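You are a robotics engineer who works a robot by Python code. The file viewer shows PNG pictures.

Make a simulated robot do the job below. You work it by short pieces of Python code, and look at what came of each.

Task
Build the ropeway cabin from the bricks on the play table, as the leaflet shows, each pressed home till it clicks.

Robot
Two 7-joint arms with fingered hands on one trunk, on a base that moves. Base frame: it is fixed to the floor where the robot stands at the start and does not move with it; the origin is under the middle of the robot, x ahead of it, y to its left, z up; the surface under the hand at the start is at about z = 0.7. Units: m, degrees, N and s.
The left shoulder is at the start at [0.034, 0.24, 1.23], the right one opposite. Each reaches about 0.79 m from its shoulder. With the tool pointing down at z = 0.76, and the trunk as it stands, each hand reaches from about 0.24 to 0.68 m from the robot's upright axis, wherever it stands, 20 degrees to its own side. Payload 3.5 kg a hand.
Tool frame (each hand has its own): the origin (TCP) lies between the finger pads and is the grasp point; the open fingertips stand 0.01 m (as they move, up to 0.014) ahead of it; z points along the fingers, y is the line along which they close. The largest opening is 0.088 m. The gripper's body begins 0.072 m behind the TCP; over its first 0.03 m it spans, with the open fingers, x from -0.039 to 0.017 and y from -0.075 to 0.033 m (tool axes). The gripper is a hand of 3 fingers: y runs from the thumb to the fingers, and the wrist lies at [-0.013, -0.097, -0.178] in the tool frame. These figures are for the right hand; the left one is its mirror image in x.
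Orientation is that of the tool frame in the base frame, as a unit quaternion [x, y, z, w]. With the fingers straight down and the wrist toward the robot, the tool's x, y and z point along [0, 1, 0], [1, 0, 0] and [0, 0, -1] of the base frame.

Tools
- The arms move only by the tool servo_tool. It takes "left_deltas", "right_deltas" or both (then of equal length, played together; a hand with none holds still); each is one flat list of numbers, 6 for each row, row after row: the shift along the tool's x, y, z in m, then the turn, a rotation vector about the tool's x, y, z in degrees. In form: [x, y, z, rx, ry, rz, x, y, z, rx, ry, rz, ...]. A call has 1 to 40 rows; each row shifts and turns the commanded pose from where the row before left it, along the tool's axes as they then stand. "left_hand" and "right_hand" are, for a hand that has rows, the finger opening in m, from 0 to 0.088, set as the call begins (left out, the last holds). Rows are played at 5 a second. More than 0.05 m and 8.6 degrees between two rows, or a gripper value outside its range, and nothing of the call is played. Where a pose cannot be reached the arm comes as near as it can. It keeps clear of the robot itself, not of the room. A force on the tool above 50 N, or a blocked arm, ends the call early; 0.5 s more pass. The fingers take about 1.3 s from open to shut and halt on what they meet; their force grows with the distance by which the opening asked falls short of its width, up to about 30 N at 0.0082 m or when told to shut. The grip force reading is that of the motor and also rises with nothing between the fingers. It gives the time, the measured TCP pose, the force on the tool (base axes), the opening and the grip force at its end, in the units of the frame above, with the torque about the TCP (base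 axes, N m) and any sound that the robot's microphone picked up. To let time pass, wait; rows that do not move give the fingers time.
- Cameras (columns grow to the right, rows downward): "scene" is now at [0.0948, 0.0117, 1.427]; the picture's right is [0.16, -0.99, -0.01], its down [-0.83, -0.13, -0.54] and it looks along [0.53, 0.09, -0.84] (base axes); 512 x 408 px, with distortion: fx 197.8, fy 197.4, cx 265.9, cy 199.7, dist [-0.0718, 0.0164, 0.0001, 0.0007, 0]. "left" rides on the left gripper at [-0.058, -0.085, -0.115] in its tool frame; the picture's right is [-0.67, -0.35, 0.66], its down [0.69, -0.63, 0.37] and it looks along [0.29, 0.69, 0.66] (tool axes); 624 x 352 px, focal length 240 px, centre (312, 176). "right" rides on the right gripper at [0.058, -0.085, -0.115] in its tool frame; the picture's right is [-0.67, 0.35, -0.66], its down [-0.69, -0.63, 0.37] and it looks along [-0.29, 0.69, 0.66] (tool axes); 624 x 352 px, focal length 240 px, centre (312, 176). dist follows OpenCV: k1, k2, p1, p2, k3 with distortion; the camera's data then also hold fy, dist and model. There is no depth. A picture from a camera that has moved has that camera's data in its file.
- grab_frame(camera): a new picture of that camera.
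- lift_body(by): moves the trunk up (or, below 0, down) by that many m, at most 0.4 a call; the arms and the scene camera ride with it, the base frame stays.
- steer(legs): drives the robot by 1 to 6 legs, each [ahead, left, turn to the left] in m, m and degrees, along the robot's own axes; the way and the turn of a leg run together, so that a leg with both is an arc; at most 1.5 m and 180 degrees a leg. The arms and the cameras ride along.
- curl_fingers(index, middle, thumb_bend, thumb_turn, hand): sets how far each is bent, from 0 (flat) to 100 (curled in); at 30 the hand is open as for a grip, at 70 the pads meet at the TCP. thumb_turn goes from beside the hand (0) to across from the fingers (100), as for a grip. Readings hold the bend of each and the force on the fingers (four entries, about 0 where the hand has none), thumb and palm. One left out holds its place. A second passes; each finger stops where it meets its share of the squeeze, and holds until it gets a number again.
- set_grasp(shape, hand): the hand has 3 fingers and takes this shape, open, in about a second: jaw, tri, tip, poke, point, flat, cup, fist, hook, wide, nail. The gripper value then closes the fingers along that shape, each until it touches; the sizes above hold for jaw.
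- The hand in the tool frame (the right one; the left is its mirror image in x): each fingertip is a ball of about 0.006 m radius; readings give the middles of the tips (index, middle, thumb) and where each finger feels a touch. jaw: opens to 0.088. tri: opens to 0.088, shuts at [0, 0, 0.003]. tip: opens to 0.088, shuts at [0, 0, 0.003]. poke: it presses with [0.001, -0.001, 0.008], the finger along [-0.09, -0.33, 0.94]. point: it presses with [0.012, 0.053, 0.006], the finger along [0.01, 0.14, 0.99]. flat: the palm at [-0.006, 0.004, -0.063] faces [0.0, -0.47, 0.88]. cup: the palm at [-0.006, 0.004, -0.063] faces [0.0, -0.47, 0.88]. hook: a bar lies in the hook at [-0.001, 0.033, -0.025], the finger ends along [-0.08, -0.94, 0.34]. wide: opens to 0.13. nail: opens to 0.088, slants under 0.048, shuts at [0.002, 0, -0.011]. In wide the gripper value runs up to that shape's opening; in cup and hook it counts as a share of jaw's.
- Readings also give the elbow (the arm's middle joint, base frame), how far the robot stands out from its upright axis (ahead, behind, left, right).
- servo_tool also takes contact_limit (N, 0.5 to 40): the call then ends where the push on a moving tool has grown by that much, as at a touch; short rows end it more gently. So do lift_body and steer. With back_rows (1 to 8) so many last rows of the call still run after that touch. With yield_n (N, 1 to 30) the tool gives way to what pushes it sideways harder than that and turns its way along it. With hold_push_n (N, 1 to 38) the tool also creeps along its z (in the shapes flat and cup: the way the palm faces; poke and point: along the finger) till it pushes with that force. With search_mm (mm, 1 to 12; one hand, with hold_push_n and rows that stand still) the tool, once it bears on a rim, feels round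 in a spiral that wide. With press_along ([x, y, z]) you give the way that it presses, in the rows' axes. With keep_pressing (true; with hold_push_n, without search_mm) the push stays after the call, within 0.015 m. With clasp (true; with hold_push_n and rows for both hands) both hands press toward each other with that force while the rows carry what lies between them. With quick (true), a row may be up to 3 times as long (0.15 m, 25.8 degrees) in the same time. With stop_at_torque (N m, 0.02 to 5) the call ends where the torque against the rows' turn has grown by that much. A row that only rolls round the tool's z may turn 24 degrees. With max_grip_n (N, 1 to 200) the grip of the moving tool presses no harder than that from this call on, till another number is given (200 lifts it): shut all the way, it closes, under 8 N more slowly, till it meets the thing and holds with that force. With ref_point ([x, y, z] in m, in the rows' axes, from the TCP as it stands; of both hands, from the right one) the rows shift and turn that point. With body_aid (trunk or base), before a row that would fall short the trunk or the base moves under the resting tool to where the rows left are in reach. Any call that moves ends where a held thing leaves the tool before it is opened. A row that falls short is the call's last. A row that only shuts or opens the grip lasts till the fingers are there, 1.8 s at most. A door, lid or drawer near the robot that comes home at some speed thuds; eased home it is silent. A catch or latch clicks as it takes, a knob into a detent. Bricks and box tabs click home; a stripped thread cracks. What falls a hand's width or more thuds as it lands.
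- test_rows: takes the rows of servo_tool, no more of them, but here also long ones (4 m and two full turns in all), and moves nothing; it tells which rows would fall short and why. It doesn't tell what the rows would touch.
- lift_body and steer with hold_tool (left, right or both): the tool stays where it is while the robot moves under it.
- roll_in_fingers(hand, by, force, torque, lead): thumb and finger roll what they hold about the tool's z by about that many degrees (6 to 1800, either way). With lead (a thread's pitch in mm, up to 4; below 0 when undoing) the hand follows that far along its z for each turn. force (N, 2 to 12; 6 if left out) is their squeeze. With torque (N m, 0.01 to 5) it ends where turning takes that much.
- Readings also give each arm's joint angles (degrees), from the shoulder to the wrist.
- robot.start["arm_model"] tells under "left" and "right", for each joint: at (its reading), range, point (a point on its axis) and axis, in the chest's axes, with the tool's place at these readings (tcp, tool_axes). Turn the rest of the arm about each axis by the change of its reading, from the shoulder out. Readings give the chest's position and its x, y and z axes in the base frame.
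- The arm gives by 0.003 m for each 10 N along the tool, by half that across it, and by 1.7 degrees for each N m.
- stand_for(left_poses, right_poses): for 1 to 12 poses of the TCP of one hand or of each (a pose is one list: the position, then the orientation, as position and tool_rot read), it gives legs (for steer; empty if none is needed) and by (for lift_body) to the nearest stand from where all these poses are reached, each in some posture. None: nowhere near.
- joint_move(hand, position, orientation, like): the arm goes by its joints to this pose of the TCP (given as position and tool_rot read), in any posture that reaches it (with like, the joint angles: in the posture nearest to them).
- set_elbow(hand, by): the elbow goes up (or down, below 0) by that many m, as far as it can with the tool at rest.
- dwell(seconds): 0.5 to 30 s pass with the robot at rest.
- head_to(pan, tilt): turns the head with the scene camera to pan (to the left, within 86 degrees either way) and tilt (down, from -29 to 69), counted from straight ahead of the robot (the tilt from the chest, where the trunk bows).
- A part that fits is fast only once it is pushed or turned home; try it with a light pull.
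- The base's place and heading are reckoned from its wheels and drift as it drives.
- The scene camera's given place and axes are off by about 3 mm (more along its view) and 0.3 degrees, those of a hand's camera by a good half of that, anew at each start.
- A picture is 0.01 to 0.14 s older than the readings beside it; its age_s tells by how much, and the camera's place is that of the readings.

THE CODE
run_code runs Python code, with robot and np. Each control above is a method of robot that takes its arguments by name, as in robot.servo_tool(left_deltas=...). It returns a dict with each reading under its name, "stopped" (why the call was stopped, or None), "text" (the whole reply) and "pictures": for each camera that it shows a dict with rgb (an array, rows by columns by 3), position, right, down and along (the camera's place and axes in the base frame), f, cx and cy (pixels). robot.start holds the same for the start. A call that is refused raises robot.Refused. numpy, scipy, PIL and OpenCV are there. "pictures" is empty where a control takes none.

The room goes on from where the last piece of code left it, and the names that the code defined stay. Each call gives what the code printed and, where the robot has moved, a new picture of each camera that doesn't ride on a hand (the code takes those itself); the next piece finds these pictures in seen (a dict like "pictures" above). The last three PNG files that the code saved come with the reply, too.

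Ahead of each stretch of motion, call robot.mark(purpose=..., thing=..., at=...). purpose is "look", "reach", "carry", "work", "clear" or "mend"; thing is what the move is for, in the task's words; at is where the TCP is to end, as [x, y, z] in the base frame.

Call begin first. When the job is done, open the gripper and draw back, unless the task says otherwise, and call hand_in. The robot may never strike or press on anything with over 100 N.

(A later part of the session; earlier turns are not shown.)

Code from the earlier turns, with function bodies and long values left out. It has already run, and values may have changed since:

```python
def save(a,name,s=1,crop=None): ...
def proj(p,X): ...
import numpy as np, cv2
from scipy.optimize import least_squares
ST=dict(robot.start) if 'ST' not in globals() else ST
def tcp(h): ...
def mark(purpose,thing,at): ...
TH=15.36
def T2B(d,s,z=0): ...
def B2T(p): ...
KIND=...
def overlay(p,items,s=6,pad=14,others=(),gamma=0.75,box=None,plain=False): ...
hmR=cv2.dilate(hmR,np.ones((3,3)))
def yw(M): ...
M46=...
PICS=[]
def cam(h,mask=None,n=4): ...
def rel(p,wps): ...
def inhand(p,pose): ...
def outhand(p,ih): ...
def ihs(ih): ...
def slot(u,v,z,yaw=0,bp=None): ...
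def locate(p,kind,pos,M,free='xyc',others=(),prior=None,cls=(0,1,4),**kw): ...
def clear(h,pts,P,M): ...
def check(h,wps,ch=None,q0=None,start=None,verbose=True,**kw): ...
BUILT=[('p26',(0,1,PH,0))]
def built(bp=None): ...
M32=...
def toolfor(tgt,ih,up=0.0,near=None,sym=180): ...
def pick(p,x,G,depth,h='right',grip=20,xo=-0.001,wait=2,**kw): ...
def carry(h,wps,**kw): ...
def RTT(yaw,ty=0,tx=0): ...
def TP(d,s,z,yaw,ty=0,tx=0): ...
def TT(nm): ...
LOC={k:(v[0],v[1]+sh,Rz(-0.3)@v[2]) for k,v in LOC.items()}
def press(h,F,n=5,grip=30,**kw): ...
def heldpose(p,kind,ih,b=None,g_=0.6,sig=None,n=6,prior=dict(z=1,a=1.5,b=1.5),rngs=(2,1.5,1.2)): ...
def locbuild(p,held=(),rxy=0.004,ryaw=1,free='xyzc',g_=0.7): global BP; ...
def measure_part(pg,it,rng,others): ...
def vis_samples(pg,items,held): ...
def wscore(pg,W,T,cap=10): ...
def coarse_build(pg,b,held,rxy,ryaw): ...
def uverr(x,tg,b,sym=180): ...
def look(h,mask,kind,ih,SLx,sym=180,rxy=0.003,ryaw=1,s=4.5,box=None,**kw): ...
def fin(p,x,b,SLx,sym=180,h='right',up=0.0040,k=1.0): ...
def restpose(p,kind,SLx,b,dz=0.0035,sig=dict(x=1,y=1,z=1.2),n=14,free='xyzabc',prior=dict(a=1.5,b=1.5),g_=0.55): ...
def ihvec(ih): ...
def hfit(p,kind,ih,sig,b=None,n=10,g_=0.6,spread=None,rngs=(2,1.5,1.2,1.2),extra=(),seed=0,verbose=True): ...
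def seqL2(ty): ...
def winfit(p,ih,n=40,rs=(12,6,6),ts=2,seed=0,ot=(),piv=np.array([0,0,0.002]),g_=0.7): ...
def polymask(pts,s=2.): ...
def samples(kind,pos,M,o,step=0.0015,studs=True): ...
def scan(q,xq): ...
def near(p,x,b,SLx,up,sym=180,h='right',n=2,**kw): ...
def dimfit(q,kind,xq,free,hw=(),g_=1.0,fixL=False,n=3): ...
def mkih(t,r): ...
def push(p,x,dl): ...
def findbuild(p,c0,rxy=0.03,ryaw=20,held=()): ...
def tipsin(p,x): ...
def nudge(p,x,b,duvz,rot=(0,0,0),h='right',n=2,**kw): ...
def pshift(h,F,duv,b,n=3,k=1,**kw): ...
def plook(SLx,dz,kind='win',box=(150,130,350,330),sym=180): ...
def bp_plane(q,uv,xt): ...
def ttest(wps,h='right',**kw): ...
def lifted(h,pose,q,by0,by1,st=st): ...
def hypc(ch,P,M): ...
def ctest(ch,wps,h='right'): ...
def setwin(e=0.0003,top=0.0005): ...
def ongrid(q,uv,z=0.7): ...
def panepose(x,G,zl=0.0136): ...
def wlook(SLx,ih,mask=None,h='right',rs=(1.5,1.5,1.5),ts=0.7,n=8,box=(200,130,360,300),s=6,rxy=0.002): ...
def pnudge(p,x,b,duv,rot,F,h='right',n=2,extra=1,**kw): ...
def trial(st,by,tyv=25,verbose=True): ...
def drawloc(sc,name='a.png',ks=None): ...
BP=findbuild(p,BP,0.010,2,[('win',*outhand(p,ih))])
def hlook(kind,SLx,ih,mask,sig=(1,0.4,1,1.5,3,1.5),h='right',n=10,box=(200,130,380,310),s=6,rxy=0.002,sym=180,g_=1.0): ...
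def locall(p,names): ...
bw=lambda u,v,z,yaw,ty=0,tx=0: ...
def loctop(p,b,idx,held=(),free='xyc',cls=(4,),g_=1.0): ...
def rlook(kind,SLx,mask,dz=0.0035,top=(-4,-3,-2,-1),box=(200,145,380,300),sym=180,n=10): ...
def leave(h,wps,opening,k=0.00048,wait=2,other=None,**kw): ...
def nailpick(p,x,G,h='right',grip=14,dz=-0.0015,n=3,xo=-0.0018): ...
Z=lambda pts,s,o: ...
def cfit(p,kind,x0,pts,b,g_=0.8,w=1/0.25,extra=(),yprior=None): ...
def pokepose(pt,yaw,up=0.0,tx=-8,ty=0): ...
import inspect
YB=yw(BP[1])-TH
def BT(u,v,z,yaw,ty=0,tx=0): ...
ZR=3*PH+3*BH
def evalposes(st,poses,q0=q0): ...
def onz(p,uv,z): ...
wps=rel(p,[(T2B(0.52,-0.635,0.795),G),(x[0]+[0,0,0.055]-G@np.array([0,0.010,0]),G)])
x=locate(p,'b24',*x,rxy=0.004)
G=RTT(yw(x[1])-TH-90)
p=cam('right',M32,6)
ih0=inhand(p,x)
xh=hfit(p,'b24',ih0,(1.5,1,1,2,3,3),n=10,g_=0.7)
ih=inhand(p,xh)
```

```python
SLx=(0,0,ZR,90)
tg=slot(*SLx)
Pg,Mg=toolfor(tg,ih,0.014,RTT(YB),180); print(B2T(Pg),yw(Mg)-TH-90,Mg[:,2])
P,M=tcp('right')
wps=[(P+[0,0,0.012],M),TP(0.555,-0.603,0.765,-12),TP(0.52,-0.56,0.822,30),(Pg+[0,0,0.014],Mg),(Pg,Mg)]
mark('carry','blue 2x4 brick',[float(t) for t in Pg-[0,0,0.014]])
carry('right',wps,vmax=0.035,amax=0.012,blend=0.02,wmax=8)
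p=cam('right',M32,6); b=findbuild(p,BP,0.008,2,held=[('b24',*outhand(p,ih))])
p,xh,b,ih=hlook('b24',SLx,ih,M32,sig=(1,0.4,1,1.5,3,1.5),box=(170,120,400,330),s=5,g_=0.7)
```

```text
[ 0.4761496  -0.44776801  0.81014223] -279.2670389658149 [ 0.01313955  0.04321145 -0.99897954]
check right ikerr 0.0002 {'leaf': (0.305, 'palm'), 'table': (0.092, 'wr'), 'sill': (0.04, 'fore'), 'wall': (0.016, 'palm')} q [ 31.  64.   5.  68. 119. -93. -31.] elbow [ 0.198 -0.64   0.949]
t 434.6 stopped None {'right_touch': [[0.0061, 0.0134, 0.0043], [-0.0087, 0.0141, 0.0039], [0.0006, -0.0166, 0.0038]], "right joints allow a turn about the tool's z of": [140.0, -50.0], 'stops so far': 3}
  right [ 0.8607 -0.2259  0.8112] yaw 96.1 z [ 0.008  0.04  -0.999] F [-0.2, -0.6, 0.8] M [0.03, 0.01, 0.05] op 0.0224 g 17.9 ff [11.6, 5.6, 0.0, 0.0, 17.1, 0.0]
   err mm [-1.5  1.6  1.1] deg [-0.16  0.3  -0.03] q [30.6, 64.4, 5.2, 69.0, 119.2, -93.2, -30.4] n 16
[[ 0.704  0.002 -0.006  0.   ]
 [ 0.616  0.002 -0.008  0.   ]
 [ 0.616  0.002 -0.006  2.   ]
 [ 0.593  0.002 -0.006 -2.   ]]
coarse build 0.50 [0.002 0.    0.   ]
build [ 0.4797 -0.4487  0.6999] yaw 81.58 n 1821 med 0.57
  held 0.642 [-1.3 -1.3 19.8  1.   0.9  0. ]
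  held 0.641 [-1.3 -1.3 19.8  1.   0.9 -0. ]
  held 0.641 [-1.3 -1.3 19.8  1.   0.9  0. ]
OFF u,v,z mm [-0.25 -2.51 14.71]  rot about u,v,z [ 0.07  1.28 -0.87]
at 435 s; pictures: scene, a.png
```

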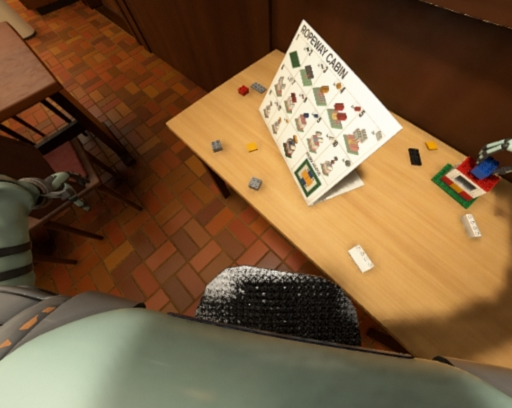

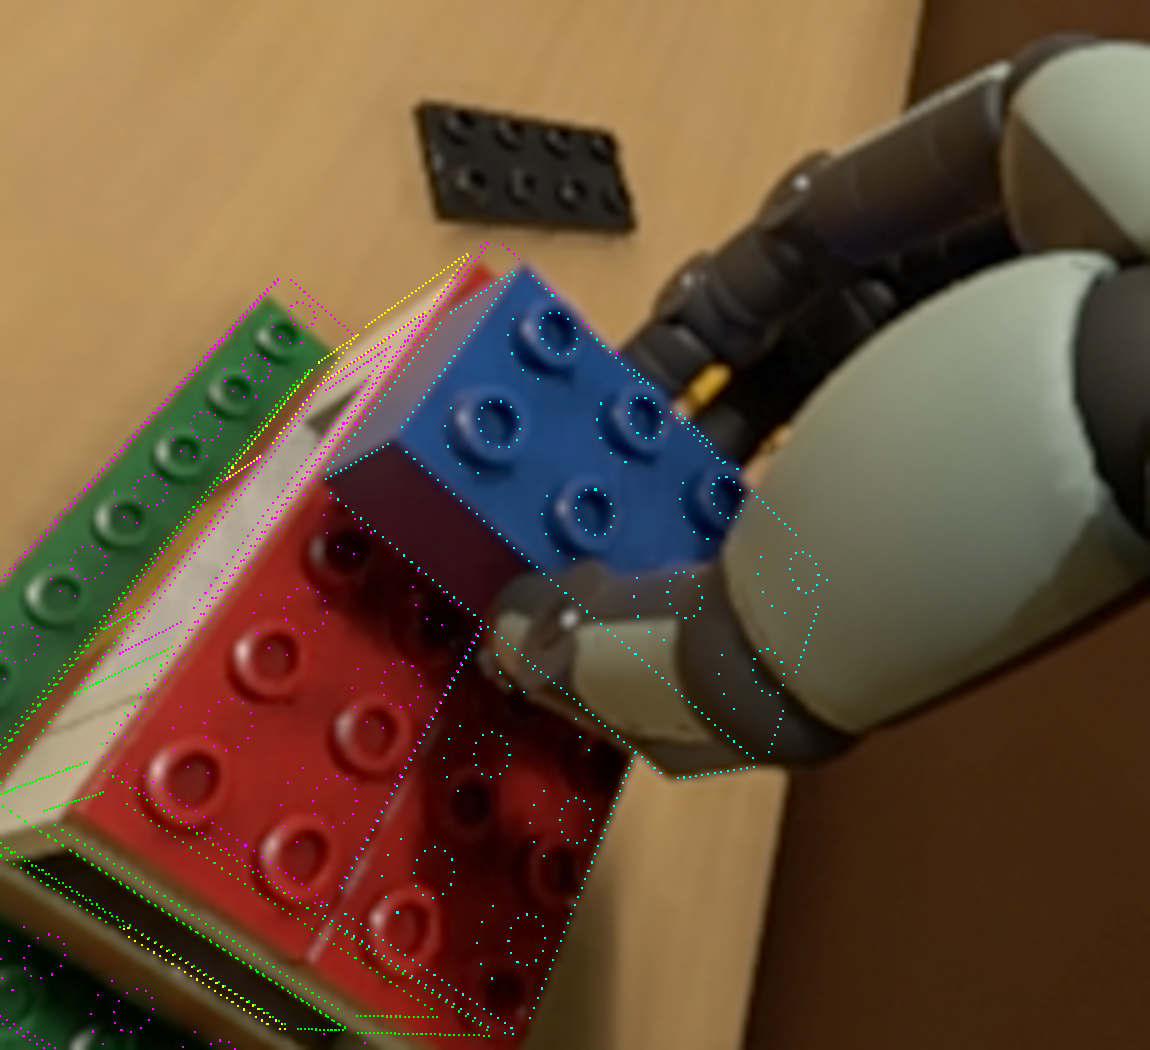

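```python
BP=(BP[0]*[1,1,0]+[0,0,0.7],BP[1])
b=findbuild(p,BP,0.010,2,held=[('b24',*outhand(p,ih))]); print(B2T(b[0]))
BP=b
p,xh,b,ih=hlook('b24',SLx,ih,M32,sig=(1,0.4,1,1.5,3,1.5),box=(140,120,400,352),s=4,g_=0.7); tipsin(p,xh)
```

```text
[[ 0.653  0.002 -0.006  0.   ]
 [ 0.632  0.    -0.006  0.   ]
 [ 0.598  0.    -0.006  2.   ]
 [ 0.587  0.002 -0.006 -2.   ]]
[ 0.48001721 -0.45497396  0.7       ]
coarse build 0.70 [-0.001  0.     0.   ]
build [ 0.4787 -0.4551  0.6994] yaw 81.58 n 1829 med 0.45
  held 0.652 [-1.3 -1.3 19.8  0.8  1.   0.1]
  held 0.651 [-1.3 -1.3 19.8  0.9  0.9  0.1]
  held 0.651 [-1.3 -1.3 19.8  0.9  0.9  0.1]
OFF u,v,z mm [ 6.28 -3.11 15.15]  rot about u,v,z [-0.23  1.5  -0.95]
tips [[7.7, -18.6, 16.0], [-7.1, -18.5, 15.6], [2.0, 20.2, 16.7]] touch [[7.7, -14.5, 15.6], [-7.1, -15.2, 16.2], [2.1, 15.5, 15.7]]
at 435 s; pictures: a.png
```

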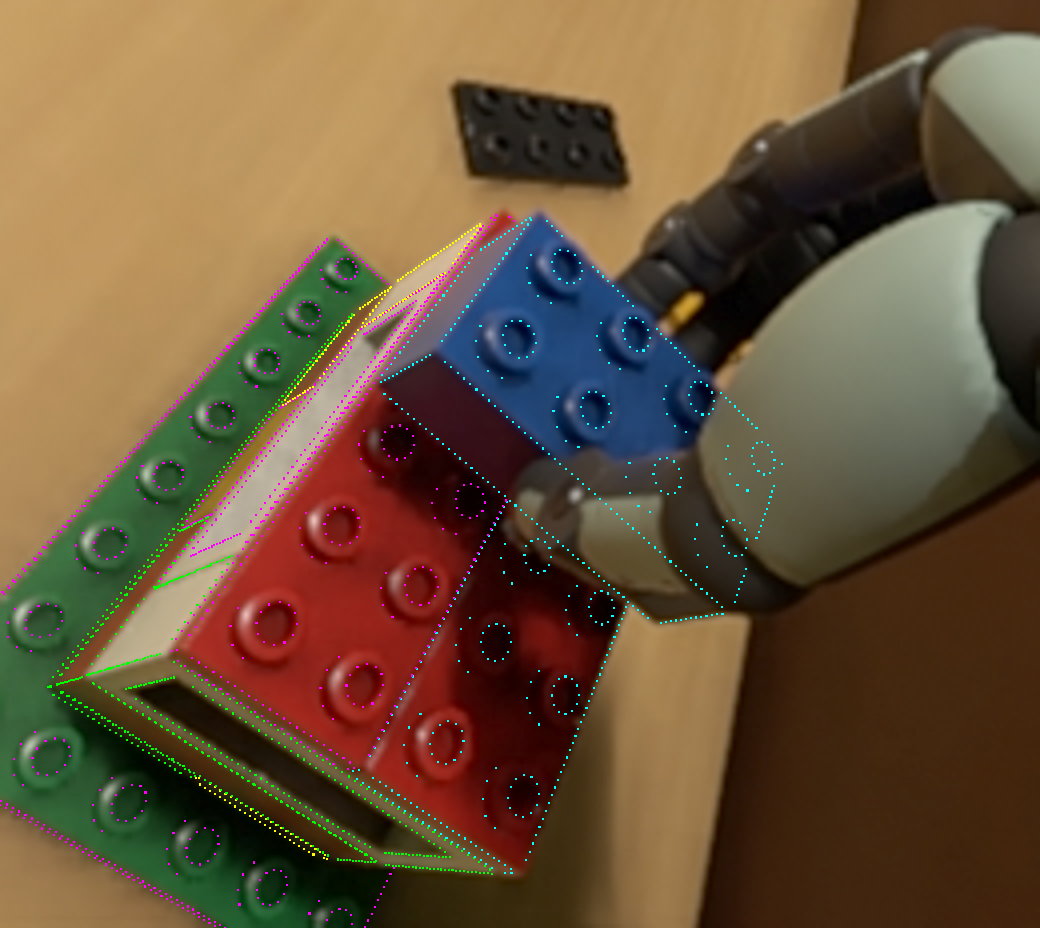

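```python
near(p,xh,b,SLx,0.006)
p,xh,b,ih=hlook('b24',SLx,ih,M32,sig=(1,0.4,1,1.5,3,1.5),box=(160,140,360,352),s=5,g_=0.7); tipsin(p,xh)
```

```text
move [ 3.81 -5.38 -9.17] [-1.51  0.05  0.96]
t 435.5 stopped None {'right_touch': [[0.0056, 0.0138, 0.0039], [-0.0095, 0.0139, 0.0025], [0.0004, -0.0171, 0.0034]], "right joints allow a turn about the tool's z of": [150.0, -50.0], 'stops so far': 3}
  right [ 0.8653 -0.2329  0.8003] yaw 97.0 z [ 0.009  0.011 -1.   ] F [-0.3, -0.2, -0.2] M [-0.01, 0.02, 0.01] op 0.0228 g 17.7 ff [11.2, 6.3, 0.0, 0.0, 17.4, 0.0]
   err mm [ 0.8 -1.6 -1.7] deg [-0.21 -0.16 -0.06] q [31.7, 64.2, 4.0, 66.5, 119.0, -94.6, -31.9] n 3
coarse build 0.67 [-0.001  0.001  0.   ]
build [ 0.4785 -0.4537  0.6996] yaw 81.70 n 1858 med 0.45
  held 0.647 [-0.8 -1.6 19.6  1.   1.7 -0.3]
  held 0.642 [-0.9 -1.5 19.8  1.1  1.8 -0.3]
  held 0.639 [-1.  -1.5 20.2  1.6  1.4 -0.2]
OFF u,v,z mm [-0.96  0.17  5.22]  rot about u,v,z [ 1.42 -0.4   0.27]
tips [[7.3, -18.9, 15.8], [-7.7, -18.5, 16.7], [2.0, 19.9, 16.4]] touch [[6.8, -15.1, 15.7], [-8.2, -15.1, 17.6], [1.8, 15.8, 15.9]]
at 436 s; pictures: scene, a.png
```

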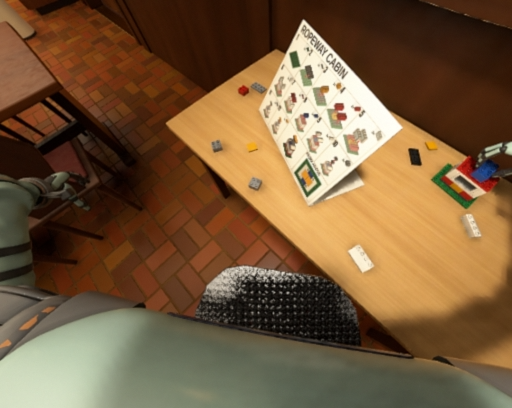

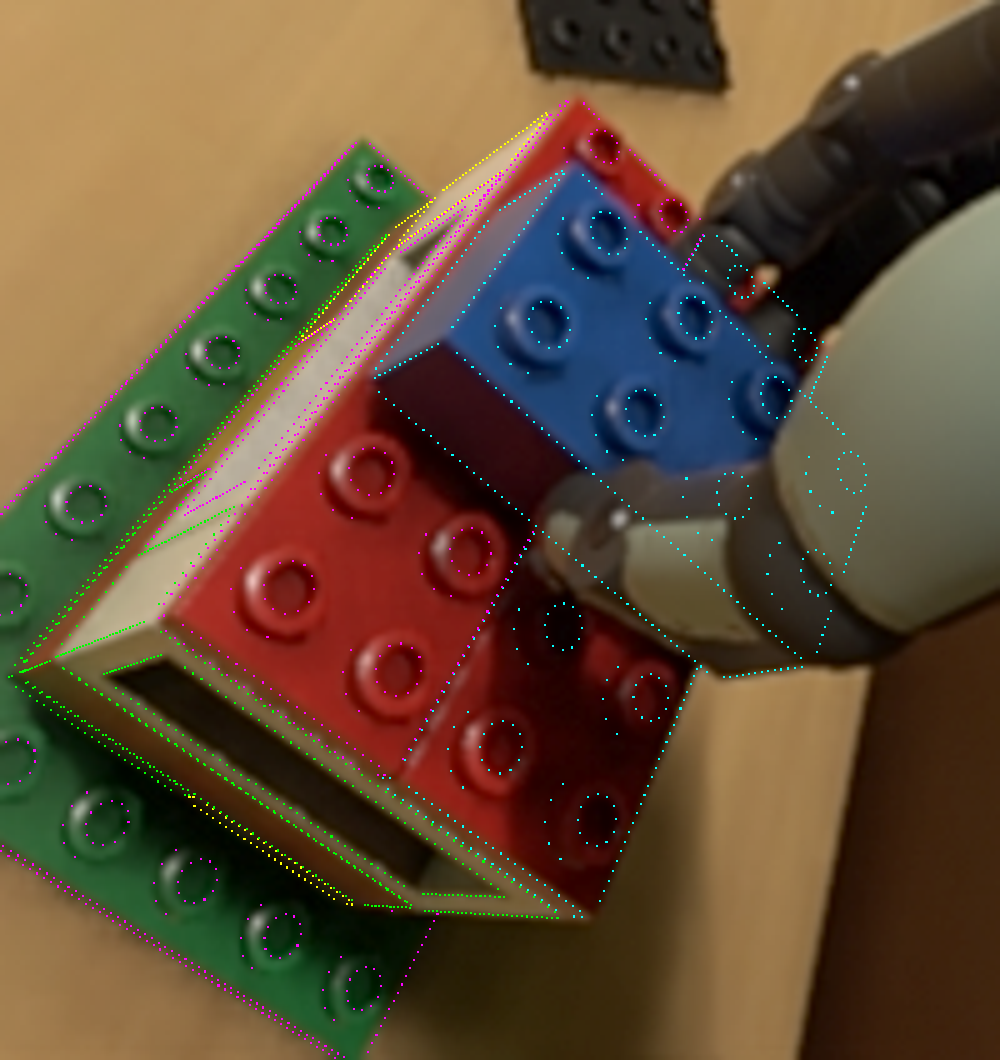

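```python
nudge(p,xh,b,(0.85,-0.25,-0.3),rot=(-0.9,0.3,-0.2),n=1)
mark('work','blue 2x4 brick',[float(t) for t in tcp('right')[0]-[0,0,0.005]])
press('right',7,4,grip=None)
p,xh,b,ih=hlook('b24',SLx,ih,M32,sig=(1,0.4,1.5,1.5,3,1.5),box=(160,140,360,352),s=5,g_=0.7); tipsin(p,xh)
```

```text
t 436.0 stopped None {'right_touch': [[0.006, 0.0145, 0.0036], [-0.0086, 0.0136, 0.0035], [0.0005, -0.0176, 0.0028]], "right joints allow a turn about the tool's z of": [150.0, -50.0], 'stops so far': 3}
  right [ 0.8645 -0.2317  0.8014] yaw 96.9 z [ 0.027  0.024 -0.999] F [0.2, -0.2, 0.0] M [-0.04, -0.01, -0.02] op 0.0228 g 17.9 ff [11.3, 6.7, 0.1, 0.1, 17.9, 0.1]
t 437.0 stopped None {'left_mean force': [-0.19, 0.16, -0.27], 'right_mean force': [0.9, -0.28, 3.79], 'right_touch': [[0.0061, 0.0145, 0.0031], [-0.009, 0.014, 0.0028], [0.0, -0.0169, 0.0023]], "right joints allow a turn about the tool's z of": [150.0, -50.0], 'stops so far': 3}
  right [ 0.8653 -0.2313  0.7976] yaw 96.9 z [ 0.027  0.024 -0.999] F [1.6, -0.7, 7.4] M [-0.02, 0.02, -0.04] op 0.0228 g 17.8 ff [11.6, 6.6, 0.0, 0.0, 19.4, 0.0]
HEARD None
coarse build 0.69 [0. 0. 0.]
build [ 0.4779 -0.4543  0.6996] yaw 81.69 n 1824 med 0.44
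  held 0.620 [-1.3 -1.6 18.1 -0.2  2.4 -0.8]
  held 0.619 [-1.6 -1.6 18.7  0.8  0.8 -0.6]
  held 0.602 [-1.6 -1.6 18.7  1.   0.3 -0.5]
OFF u,v,z mm [ 0.31 -0.43  3.82]  rot about u,v,z [0.26 1.36 0.67]
tips [[7.7, -19.4, 13.8], [-7.3, -18.9, 14.9], [3.2, 19.0, 16.1]] touch [[7.8, -16.3, 14.6], [-7.3, -15.6, 15.5], [2.1, 15.2, 15.7]]
at 437 s; pictures: scene, a.png
```

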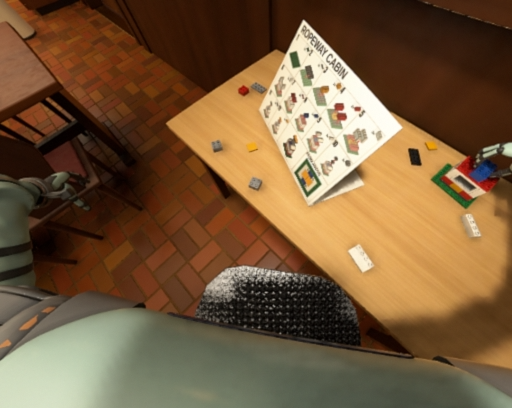

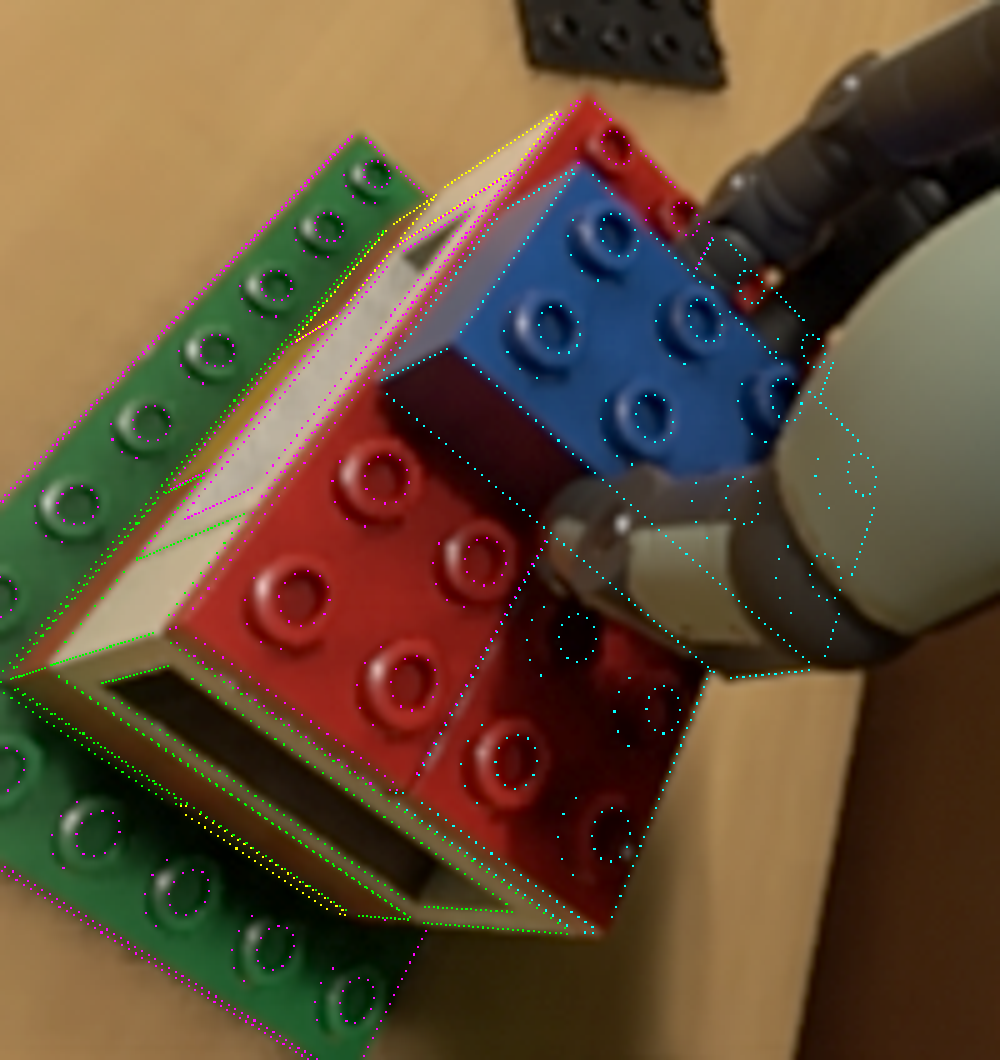

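```python
press('right',30,8,grip=30)
p,xh,b,ih=hlook('b24',SLx,ih,M32,sig=(1,0.6,2.5,1.5,3,1.5),box=(160,140,360,352),s=5,g_=0.7); tipsin(p,xh)
```

```text
t 438.8 stopped None {'left_mean force': [-0.09, 0.22, 0.1], 'right_mean force': [2.26, 0.06, 21.61], 'right_touch': [[0.0086, 0.0137, 0.0027], [-0.0084, 0.0142, 0.0009], [0.0012, -0.0192, 0.0034]], "right joints allow a turn about the tool's z of": [200.0, -50.0], 'heard': 'click', 'stops so far': 3}
  right [ 0.8639 -0.231   0.7914] yaw 96.7 z [ 0.033  0.024 -0.999] F [2.0, -0.3, 28.1] M [-0.08, 0.04, -0.14] op 0.0217 g 30.3 ff [22.1, 11.6, 0.0, 0.0, 33.4, 0.0]
HEARD click
coarse build 0.70 [0.    0.002 1.   ]
build [ 0.4775 -0.4526  0.6998] yaw 82.53 n 1815 med 0.44
  held 0.624 [-0.7 -1.9 14.8 -0.1  3.1 -1.7]
  held 0.524 [-1.6 -1.2 19.5  3.1  3.6 -0.7]
  held 0.476 [ 0.7 -1.7 20.1  1.7  8.5 -0.3]
OFF u,v,z mm [ 0.43 -0.27  0.71]  rot about u,v,z [0.38 1.4  0.68]
tips [[9.5, -17.8, 12.3], [-8.2, -19.3, 12.9], [3.3, 19.4, 11.4]] touch [[9.5, -15.9, 11.6], [-7.4, -15.9, 14.3], [3.1, 17.2, 11.3]]
at 439 s; pictures: scene, a.png
```

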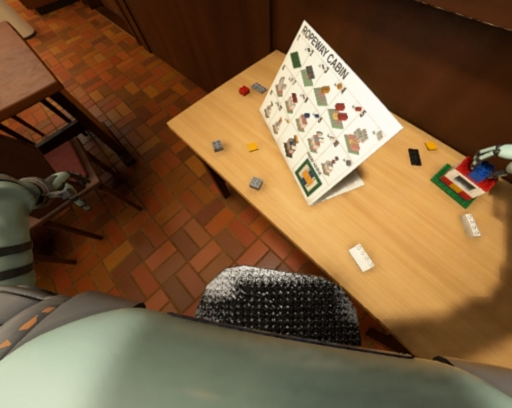

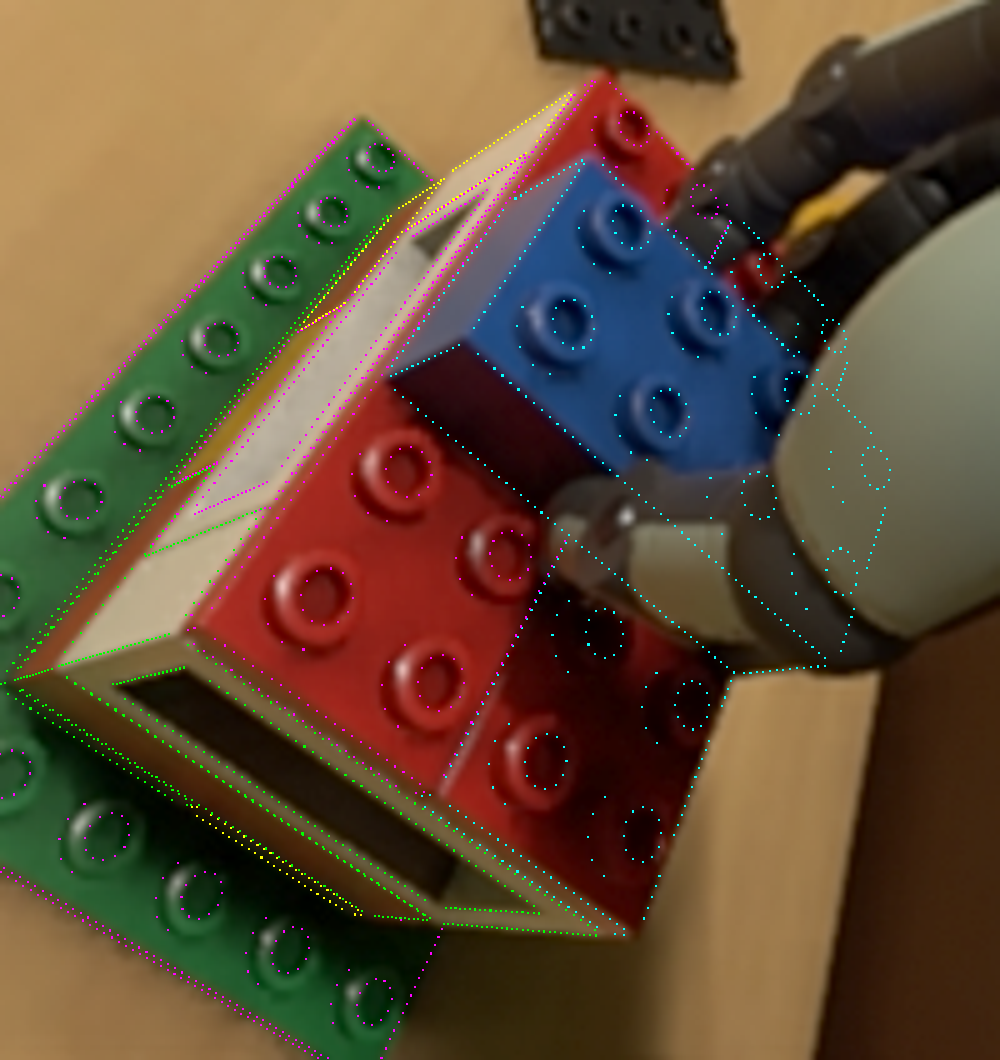

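```python
BUILT.append(('b24',SLx))
YB=yw(BP[1])-TH
P,M=tcp('right'); G=RTT(46.8)
s2=LOC['S2'][1]+T2B(0,-0.004,0)-T2B(0,0,0)
wps=[(P+[0,0,0.03],M),TP(0.44,-0.50,0.83,66),TP(0.385,-0.545,0.815,50),(s2+[0,0,0.072]-G@np.array([0,0.016,0]),G)]
check('right',wps)
mark('clear','blue 2x4 brick',[float(t) for t in wps[0][0]])
leave('right',wps,0.076,wait=2,vmax=0.03,amax=0.012,blend=0.02)
mark('reach','white slope',[float(t) for t in s2+[0,0,0.012]])
p=cam('right',hmR,6); save(p['rgb'],'b.png',2)
x=locate(p,'slope',s2,LOC['S2'][2],rxy=0.012); print(B2T(x[0]),yw(x[1])-TH)
b=locbuild(p,[('slope',*x)],0.003,1)
save(overlay(p,[('slope',*x),('base',*b)]+built(b),4),'a.png')
```

```text
check right ikerr 0.0001 {'leaf': (0.308, 'palm'), 'table': (0.137, 'wr'), 'sill': (0.047, 'fore'), 'wall': (0.102, 'wr')} q [-15.  61.  28. 104.  96. -67.  -1.] elbow [ 0.052 -0.756  0.947]
t 441.5 stopped None {"right joints allow a turn about the tool's z of": [100.0, -240.0], 'stops so far': 3}
  right [ 0.7875 -0.3585  0.772 ] yaw 62.3 z [-0.004 -0.001 -1.   ] F [-0.4, -0.4, -0.4] M [0.03, -0.01, -0.01] op 0.075 g 0.1 ff [0.0, 0.1, 0.1, 0.1, 0.1, 0.0]
   err mm [ 1.7 -1.2  0. ] n 11 [-16.2, 60.2, 30.0, 105.1, 96.7, -69.5, 0.0]
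coarse slope score 0.75 shift [-2.  0.] yaw 0.0
slope pos [ 0.7909 -0.343   0.7   ] yaw 62.25 up [0. 0.] moved [-0.3  0.1  0. ] n 286 med 0.07 in 0.99
[ 0.37679785 -0.54028035  0.7       ] 46.88911250751428
coarse build 0.62 [ 0.001 -0.001  0.   ]
build [ 0.478  -0.4532  0.699 ] yaw 83.19 n 1217 med 0.40
at 441 s; pictures: scene, b.png, a.png
```

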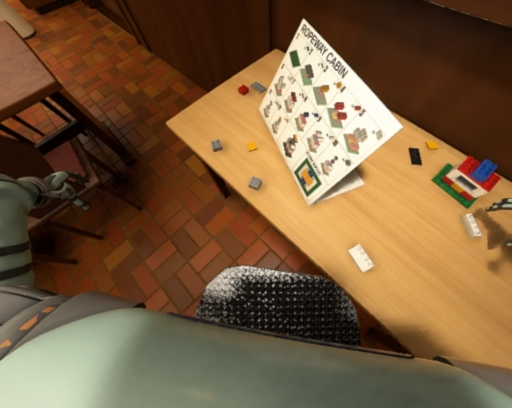

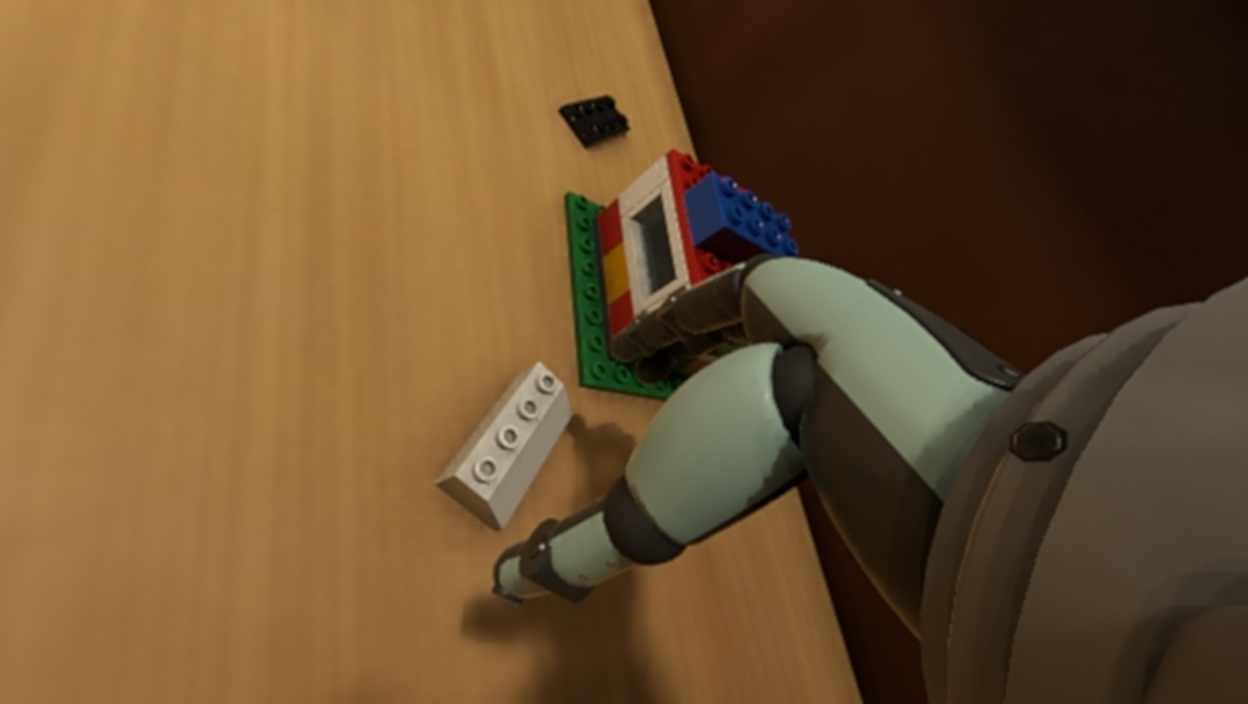

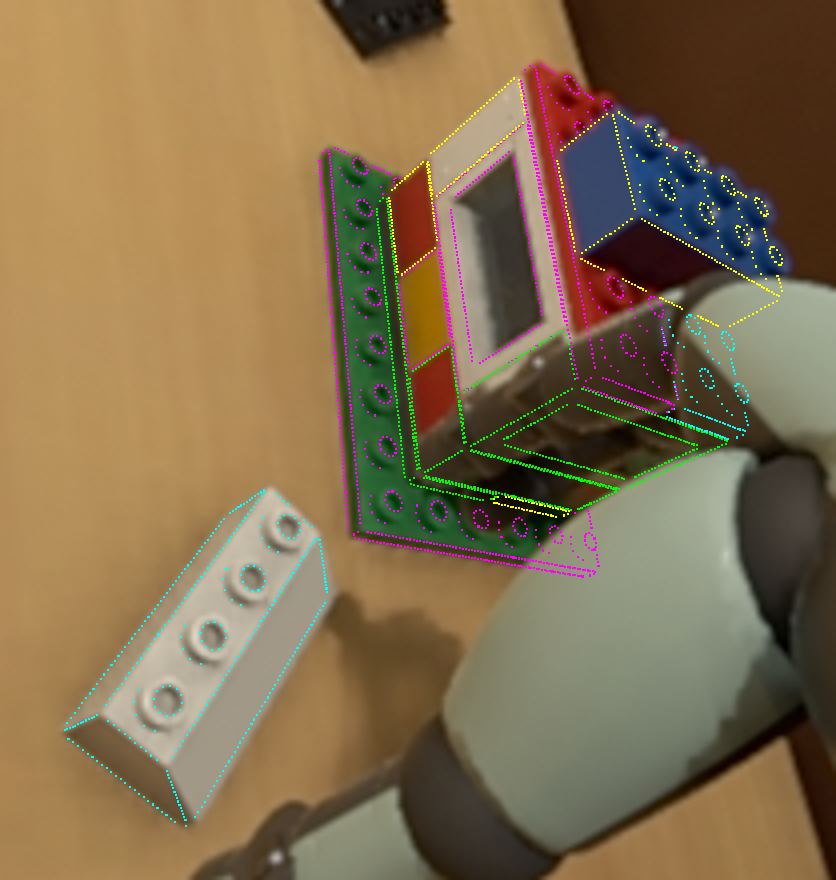

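```python
LOC['S2']=('slope',*x)
G=RTT(yw(x[1])-TH)
cg=x[0]+x[1]@np.array([0,0.004,0.0125])
for t in ST['right_fingertips']:
    w=cg+G@np.array(t); print(t,'build uvz',((w-b[0])@b[1]*[1,-1,1]*1000).round(1),'slope xyz',((w-x[0])@x[1]*1000).round(1))
for t in [(0.012,0.058,-0.04),(-0.016,0.058,-0.04),(-0.024,0.033,-0.08)]:
    w=cg+G@np.array(t); print(t,'build uvz',((w-b[0])@b[1]*[1,-1,1]*1000).round(1))
print(KIND['slope'] if not isinstance(KIND['slope'],(tuple,list,dict)) else str(KIND['slope'])[:1500])
```

```text
[0.0049, 0.0447, 0.0041] build uvz [-57.1 -70.9   9.4] slope xyz [44.7  8.9  8.4]
[-0.009, 0.0441, 0.0034] build uvz [-65.9 -60.   10.1] slope xyz [44.1 -5.   9.1]
[0.0001, -0.0446, 0.0021] build uvz [-132.  -119.9   11.4] slope xyz [-44.6   4.1  10.4]
(0.012, 0.058, -0.04) build uvz [-42.2 -68.7  53.5]
(-0.016, 0.058, -0.04) build uvz [-58.8 -46.2  53.5]
(-0.024, 0.033, -0.08) build uvz [-83.7 -54.5  93.5]
{'V': array([[-0.0319, -0.0159,  0.    ],
       [-0.0319,  0.0159,  0.    ],
       [-0.0319,  0.0159,  0.0192],
       [-0.0319,  0.    ,  0.0192],
       [-0.0319, -0.0159,  0.0034],
       [ 0.0319, -0.0159,  0.    ],
       [ 0.0319,  0.0159,  0.    ],
       [ 0.0319,  0.0159,  0.0192],
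       [ 0.0319,  0.    ,  0.0192],
       [ 0.0319, -0.0159,  0.0034]]), 'N': array([[-1.        ,  0.        ,  0.        ],
       [ 1.        ,  0.        ,  0.        ],
       [ 0.        ,  0.        , -1.        ],
       [ 0.        ,  1.        ,  0.        ],
       [-0.        ,  0.        ,  1.        ],
       [ 0.        , -0.70487265,  0.70933387],
       [ 0.        , -1.        ,  0.        ]]), 'D': array([0.0319    , 0.0319    , 0.        , 0.0159    , 0.0192    ,
       0.01361921, 0.0159    ]), 'E': {(3, 4): [0, 5], (2, 3): [0, 4], (1, 2): [0, 3], (0, 1): [0, 2], (0, 4): [0, 6], (5, 6): [1, 2], (6, 7): [1, 3], (7, 8): [1, 4], (8, 9): [1, 5], (5, 9): [1, 6], (1, 6): [2, 3], (0, 5): [2, 6], (2, 7): [3, 4], (3, 8): [4, 5], (4, 9): [5, 6]}, 'S': array([[-0.024,  0.008],
       [-0.008,  0.008],
       [ 0.008,  0.008],
       [ 0.024,  0.008]]), 'h': 0.0192, 'nx': 4, 'ny': 2}
at 441 s; pictures: none, as the robot has not moved
```

```python
pick(p,x,G,0.0130,grip=18,xo=-0.004)
p=cam('right',None,6); save(p['rgb'],'b.png',2)
ih0=inhand(p,x); print(ihs(ih0))
```

```text
t 443.1 stopped None {"right joints allow a turn about the tool's z of": [200.0, -230.0], 'stops so far': 3}
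  right [ 0.7885 -0.3424  0.7127] yaw 62.5 z [-0.003 -0.005 -1.   ] F [-0.3, -0.2, -0.7] M [-0.01, -0.01, -0.05] op 0.075 g 0.0 ff [0.0, 0.0, 0.0, 0.0, 0.1, 0.1]
   err mm [-0.7 -1.5 -0.8] deg [-0.47  0.1   0.3 ] q [-9.6, 54.6, 21.8, 99.8, 89.1, -65.7, -4.2] n 6
t 444.4 stopped None {'left_mean force': [-0.21, 0.01, 0.07], 'right_mean force': [-0.07, 0.36, -0.18], 'right_touch': [[0.005, 0.0341, 0.0041], [-0.0088, 0.0328, 0.0021], [0.0005, -0.0297, 0.0014]], "right joints allow a turn about the tool's z of": [200.0, -230.0], 'stops so far': 3}
  right [ 0.7881 -0.342   0.7133] yaw 62.5 z [-0.005 -0.005 -1.   ] F [-0.7, 0.0, -0.4] M [0.0, 0.01, -0.02] op 0.0579 g 18.0 ff [9.2, 5.9, 0.0, 0.0, 15.0, 0.0]
inhand [-3.2  0.  14.8] rot [-0.3 -0.1  0.2]
at 444 s; pictures: scene, b.png
```

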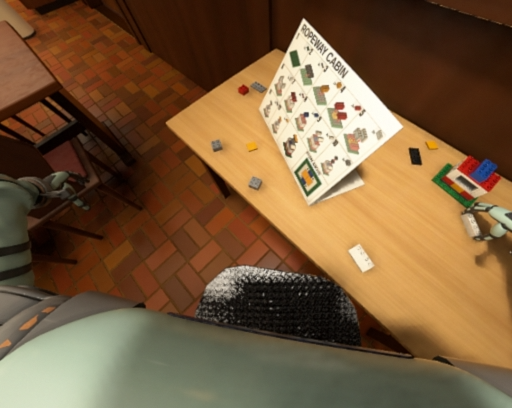

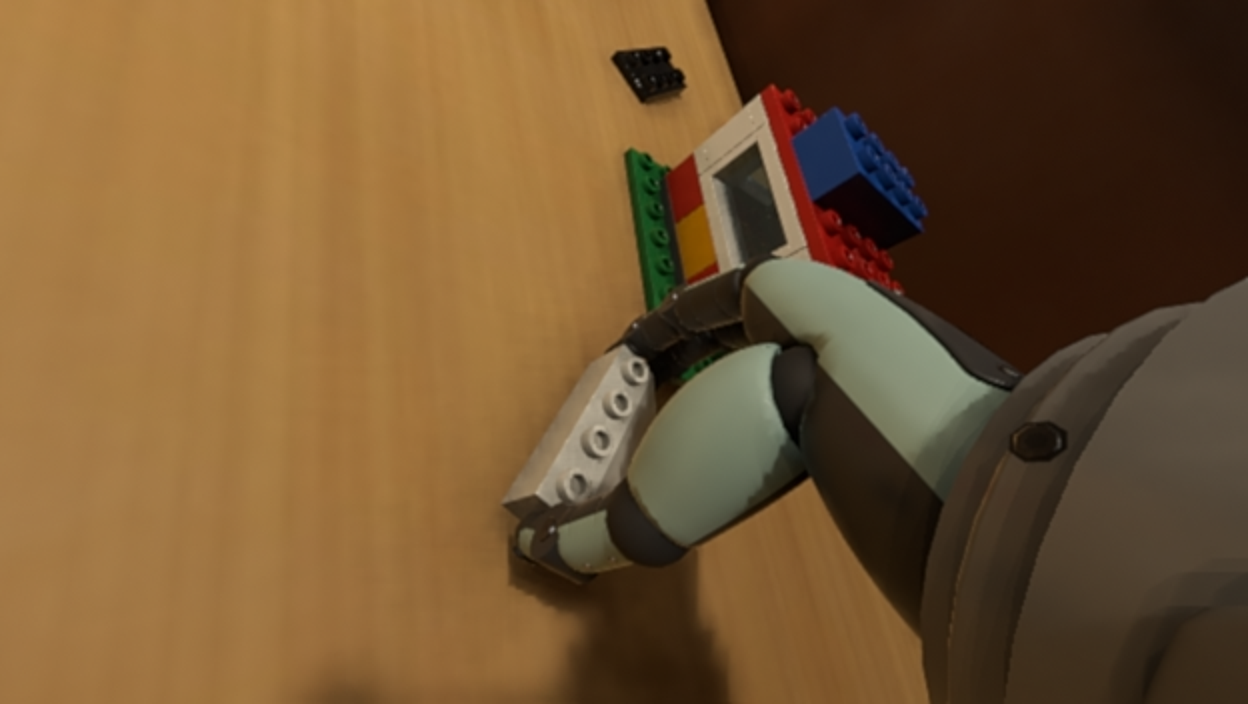

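```python
M64=polymask([(605,350),(622,336),(632,316),(660,304),(676,286),(740,262),(770,250),(820,258),(880,278),(905,288),(1010,368),(1060,338),(1190,300),(1248,268),(1248,704),(925,704),(918,640),(850,560),(805,485),(690,555),(655,570),(630,570),(585,588),(545,582),(508,560),(510,525),(535,508),(565,500),(600,495),(622,474),(628,445),(655,400),(650,372),(628,346)])
p['mask']=M64
xh=hfit(p,'slope',(ih0[0]+[0,0.0017,0],ih0[1]),(1.5,0.7,1,2,3,3),n=10,g_=1.0); ih=inhand(p,xh); print(B2T(xh[0]),xh[1][:,2]); tipsin(p,xh)
save(overlay(p,[('slope',*xh)],7),'a.png')
```

```text
  held 0.669 [-4.5  1.5 12.9 -0.9  0.9  0.4]
  held 0.668 [-4.5  1.5 12.9 -0.9  0.9  0.4]
  held 0.230 [ 0.6  2.  13.9 -0.5 -0.   2.7]
[ 0.3787843  -0.54011996  0.70189273] [ 0.01039684 -0.01711159  0.99979953]
tips [[34.6, 9.9, 8.9], [35.9, -3.7, 9.7], [-35.4, 4.5, 10.8]] touch [[32.6, 9.9, 8.2], [31.5, -3.9, 10.4], [-31.1, 5.0, 11.9]]
at 444 s; pictures: a.png
```

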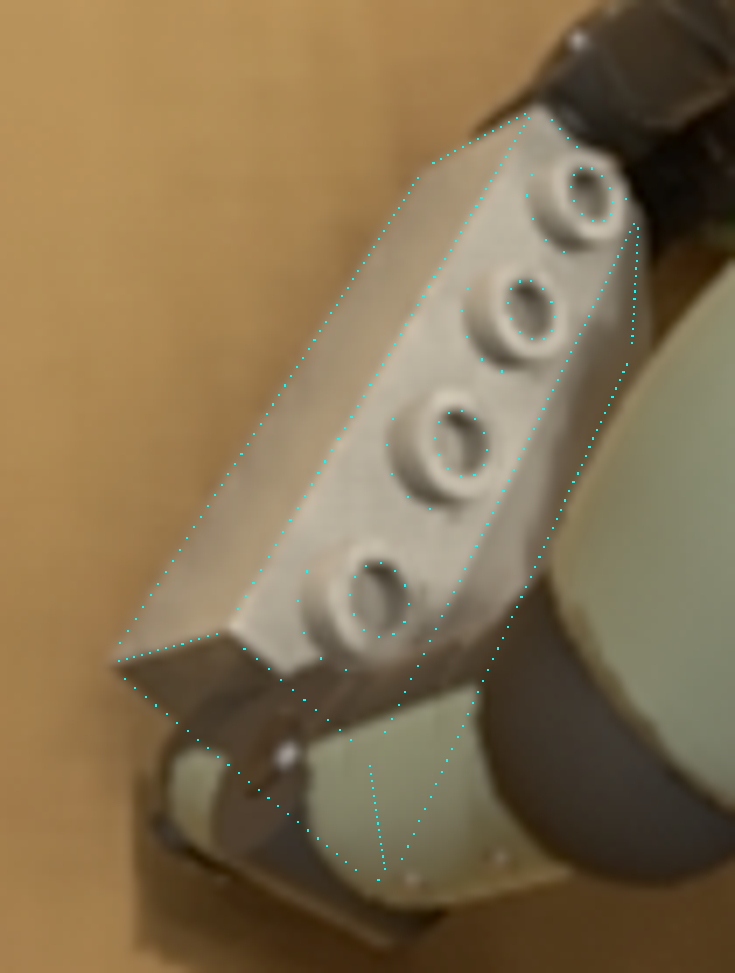

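```python
M64=polymask([(605,348),(622,336),(632,316),(660,304),(676,286),(740,262),(770,250),(820,258),(880,278),(905,288),(1010,368),(1060,338),(1190,300),(1248,268),(1248,704),(925,704),(918,640),(850,560),(805,485),(690,555),(655,570),(630,570),(585,588),(545,582),(508,560),(510,525),(535,508),(565,500),(600,495),(622,474),(628,445),(655,405),(668,390),(664,356),(632,338)])
p['mask']=M64
xh=hfit(p,'slope',ih,(2,0.7,2,2,8,3),n=24,g_=1.0,rngs=(3,2,1.5,1.2,1.2)); ih=inhand(p,xh); print(B2T(xh[0]),xh[1][:,2]); tipsin(p,xh)
save(overlay(p,[('slope',*xh)],7),'a.png')
```

```text
held 0.677 [-4.4  1.2 12.3 -1.   0.7  0.4]
  held 0.677 [-4.4  1.2 12.3 -1.   0.7  0.4]
  held 0.677 [-4.4  1.2 12.3 -1.   0.7  0.4]
[ 0.37848647 -0.54020569  0.7024754 ] [ 0.00554874 -0.01713793  0.99983774]
tips [[34.8, 9.7, 8.3], [36.2, -4.0, 9.0], [-35.1, 4.3, 10.3]] touch [[32.9, 9.7, 7.5], [31.8, -4.1, 9.7], [-30.8, 4.8, 11.4]]
at 444 s; pictures: a.png
```

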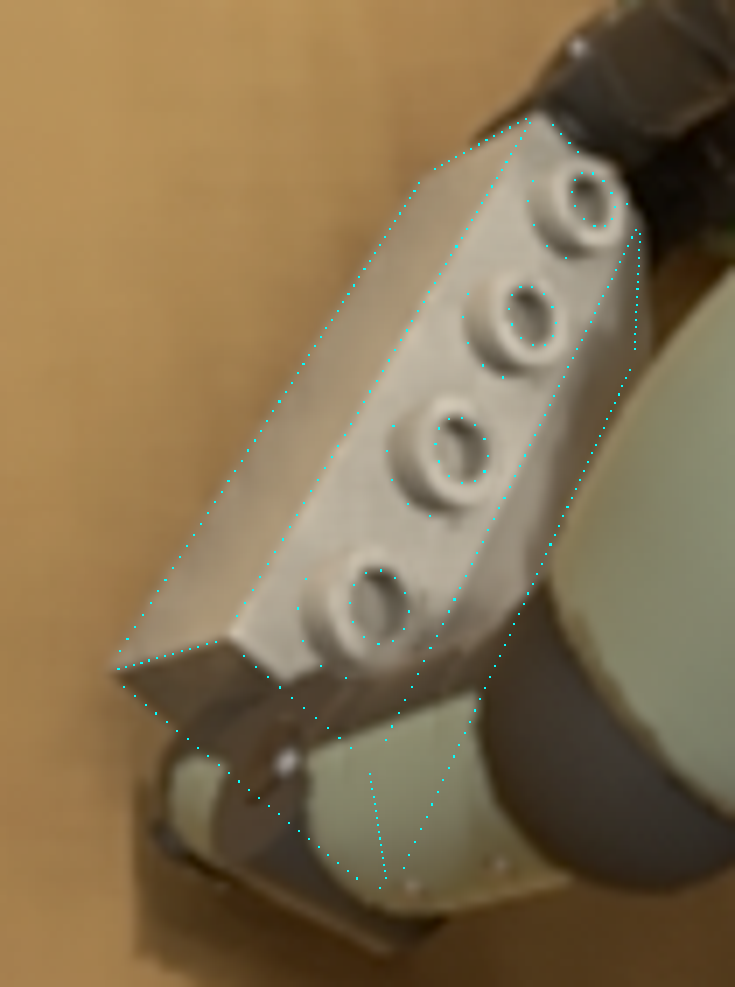

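```python
p1=PICS[-2]
save(overlay(p1,[('slope',*LOC['S2'][1:])],10,plain=True),'a.png')
save(overlay(p1,[('slope',*LOC['S2'][1:])],10),'b.png')
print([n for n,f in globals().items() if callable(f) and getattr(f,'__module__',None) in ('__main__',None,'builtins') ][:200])
```

```text
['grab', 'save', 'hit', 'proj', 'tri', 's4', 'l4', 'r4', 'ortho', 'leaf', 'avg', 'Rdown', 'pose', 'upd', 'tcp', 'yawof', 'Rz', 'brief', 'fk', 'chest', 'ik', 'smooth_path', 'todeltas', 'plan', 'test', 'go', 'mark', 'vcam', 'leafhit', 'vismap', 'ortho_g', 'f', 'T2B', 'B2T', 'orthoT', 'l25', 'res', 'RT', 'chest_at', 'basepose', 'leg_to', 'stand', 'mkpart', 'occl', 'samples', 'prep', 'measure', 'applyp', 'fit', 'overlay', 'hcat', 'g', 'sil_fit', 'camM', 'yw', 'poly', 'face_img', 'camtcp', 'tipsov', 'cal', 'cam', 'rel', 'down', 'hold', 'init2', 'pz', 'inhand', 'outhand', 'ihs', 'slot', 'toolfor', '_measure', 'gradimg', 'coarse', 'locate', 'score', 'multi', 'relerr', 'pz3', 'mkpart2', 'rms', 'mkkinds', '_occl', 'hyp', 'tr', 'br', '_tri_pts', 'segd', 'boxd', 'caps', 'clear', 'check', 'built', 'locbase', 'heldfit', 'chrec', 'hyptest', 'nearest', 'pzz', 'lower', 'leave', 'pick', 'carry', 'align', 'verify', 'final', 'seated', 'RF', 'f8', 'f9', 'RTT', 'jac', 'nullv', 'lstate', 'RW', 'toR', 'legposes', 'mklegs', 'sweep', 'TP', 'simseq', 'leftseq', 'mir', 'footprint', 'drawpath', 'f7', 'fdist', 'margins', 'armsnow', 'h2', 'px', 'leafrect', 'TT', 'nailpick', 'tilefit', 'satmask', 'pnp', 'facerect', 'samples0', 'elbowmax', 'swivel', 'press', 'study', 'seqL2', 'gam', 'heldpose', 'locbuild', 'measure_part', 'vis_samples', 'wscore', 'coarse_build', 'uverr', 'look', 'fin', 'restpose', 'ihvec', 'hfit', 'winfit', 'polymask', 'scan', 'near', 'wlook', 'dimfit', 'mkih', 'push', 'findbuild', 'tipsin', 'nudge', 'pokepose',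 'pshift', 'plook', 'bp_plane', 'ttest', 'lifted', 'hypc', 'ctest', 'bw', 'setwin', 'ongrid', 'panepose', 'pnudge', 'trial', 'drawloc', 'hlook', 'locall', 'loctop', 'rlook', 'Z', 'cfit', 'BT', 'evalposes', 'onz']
at 444 s; pictures: a.png, b.png
```

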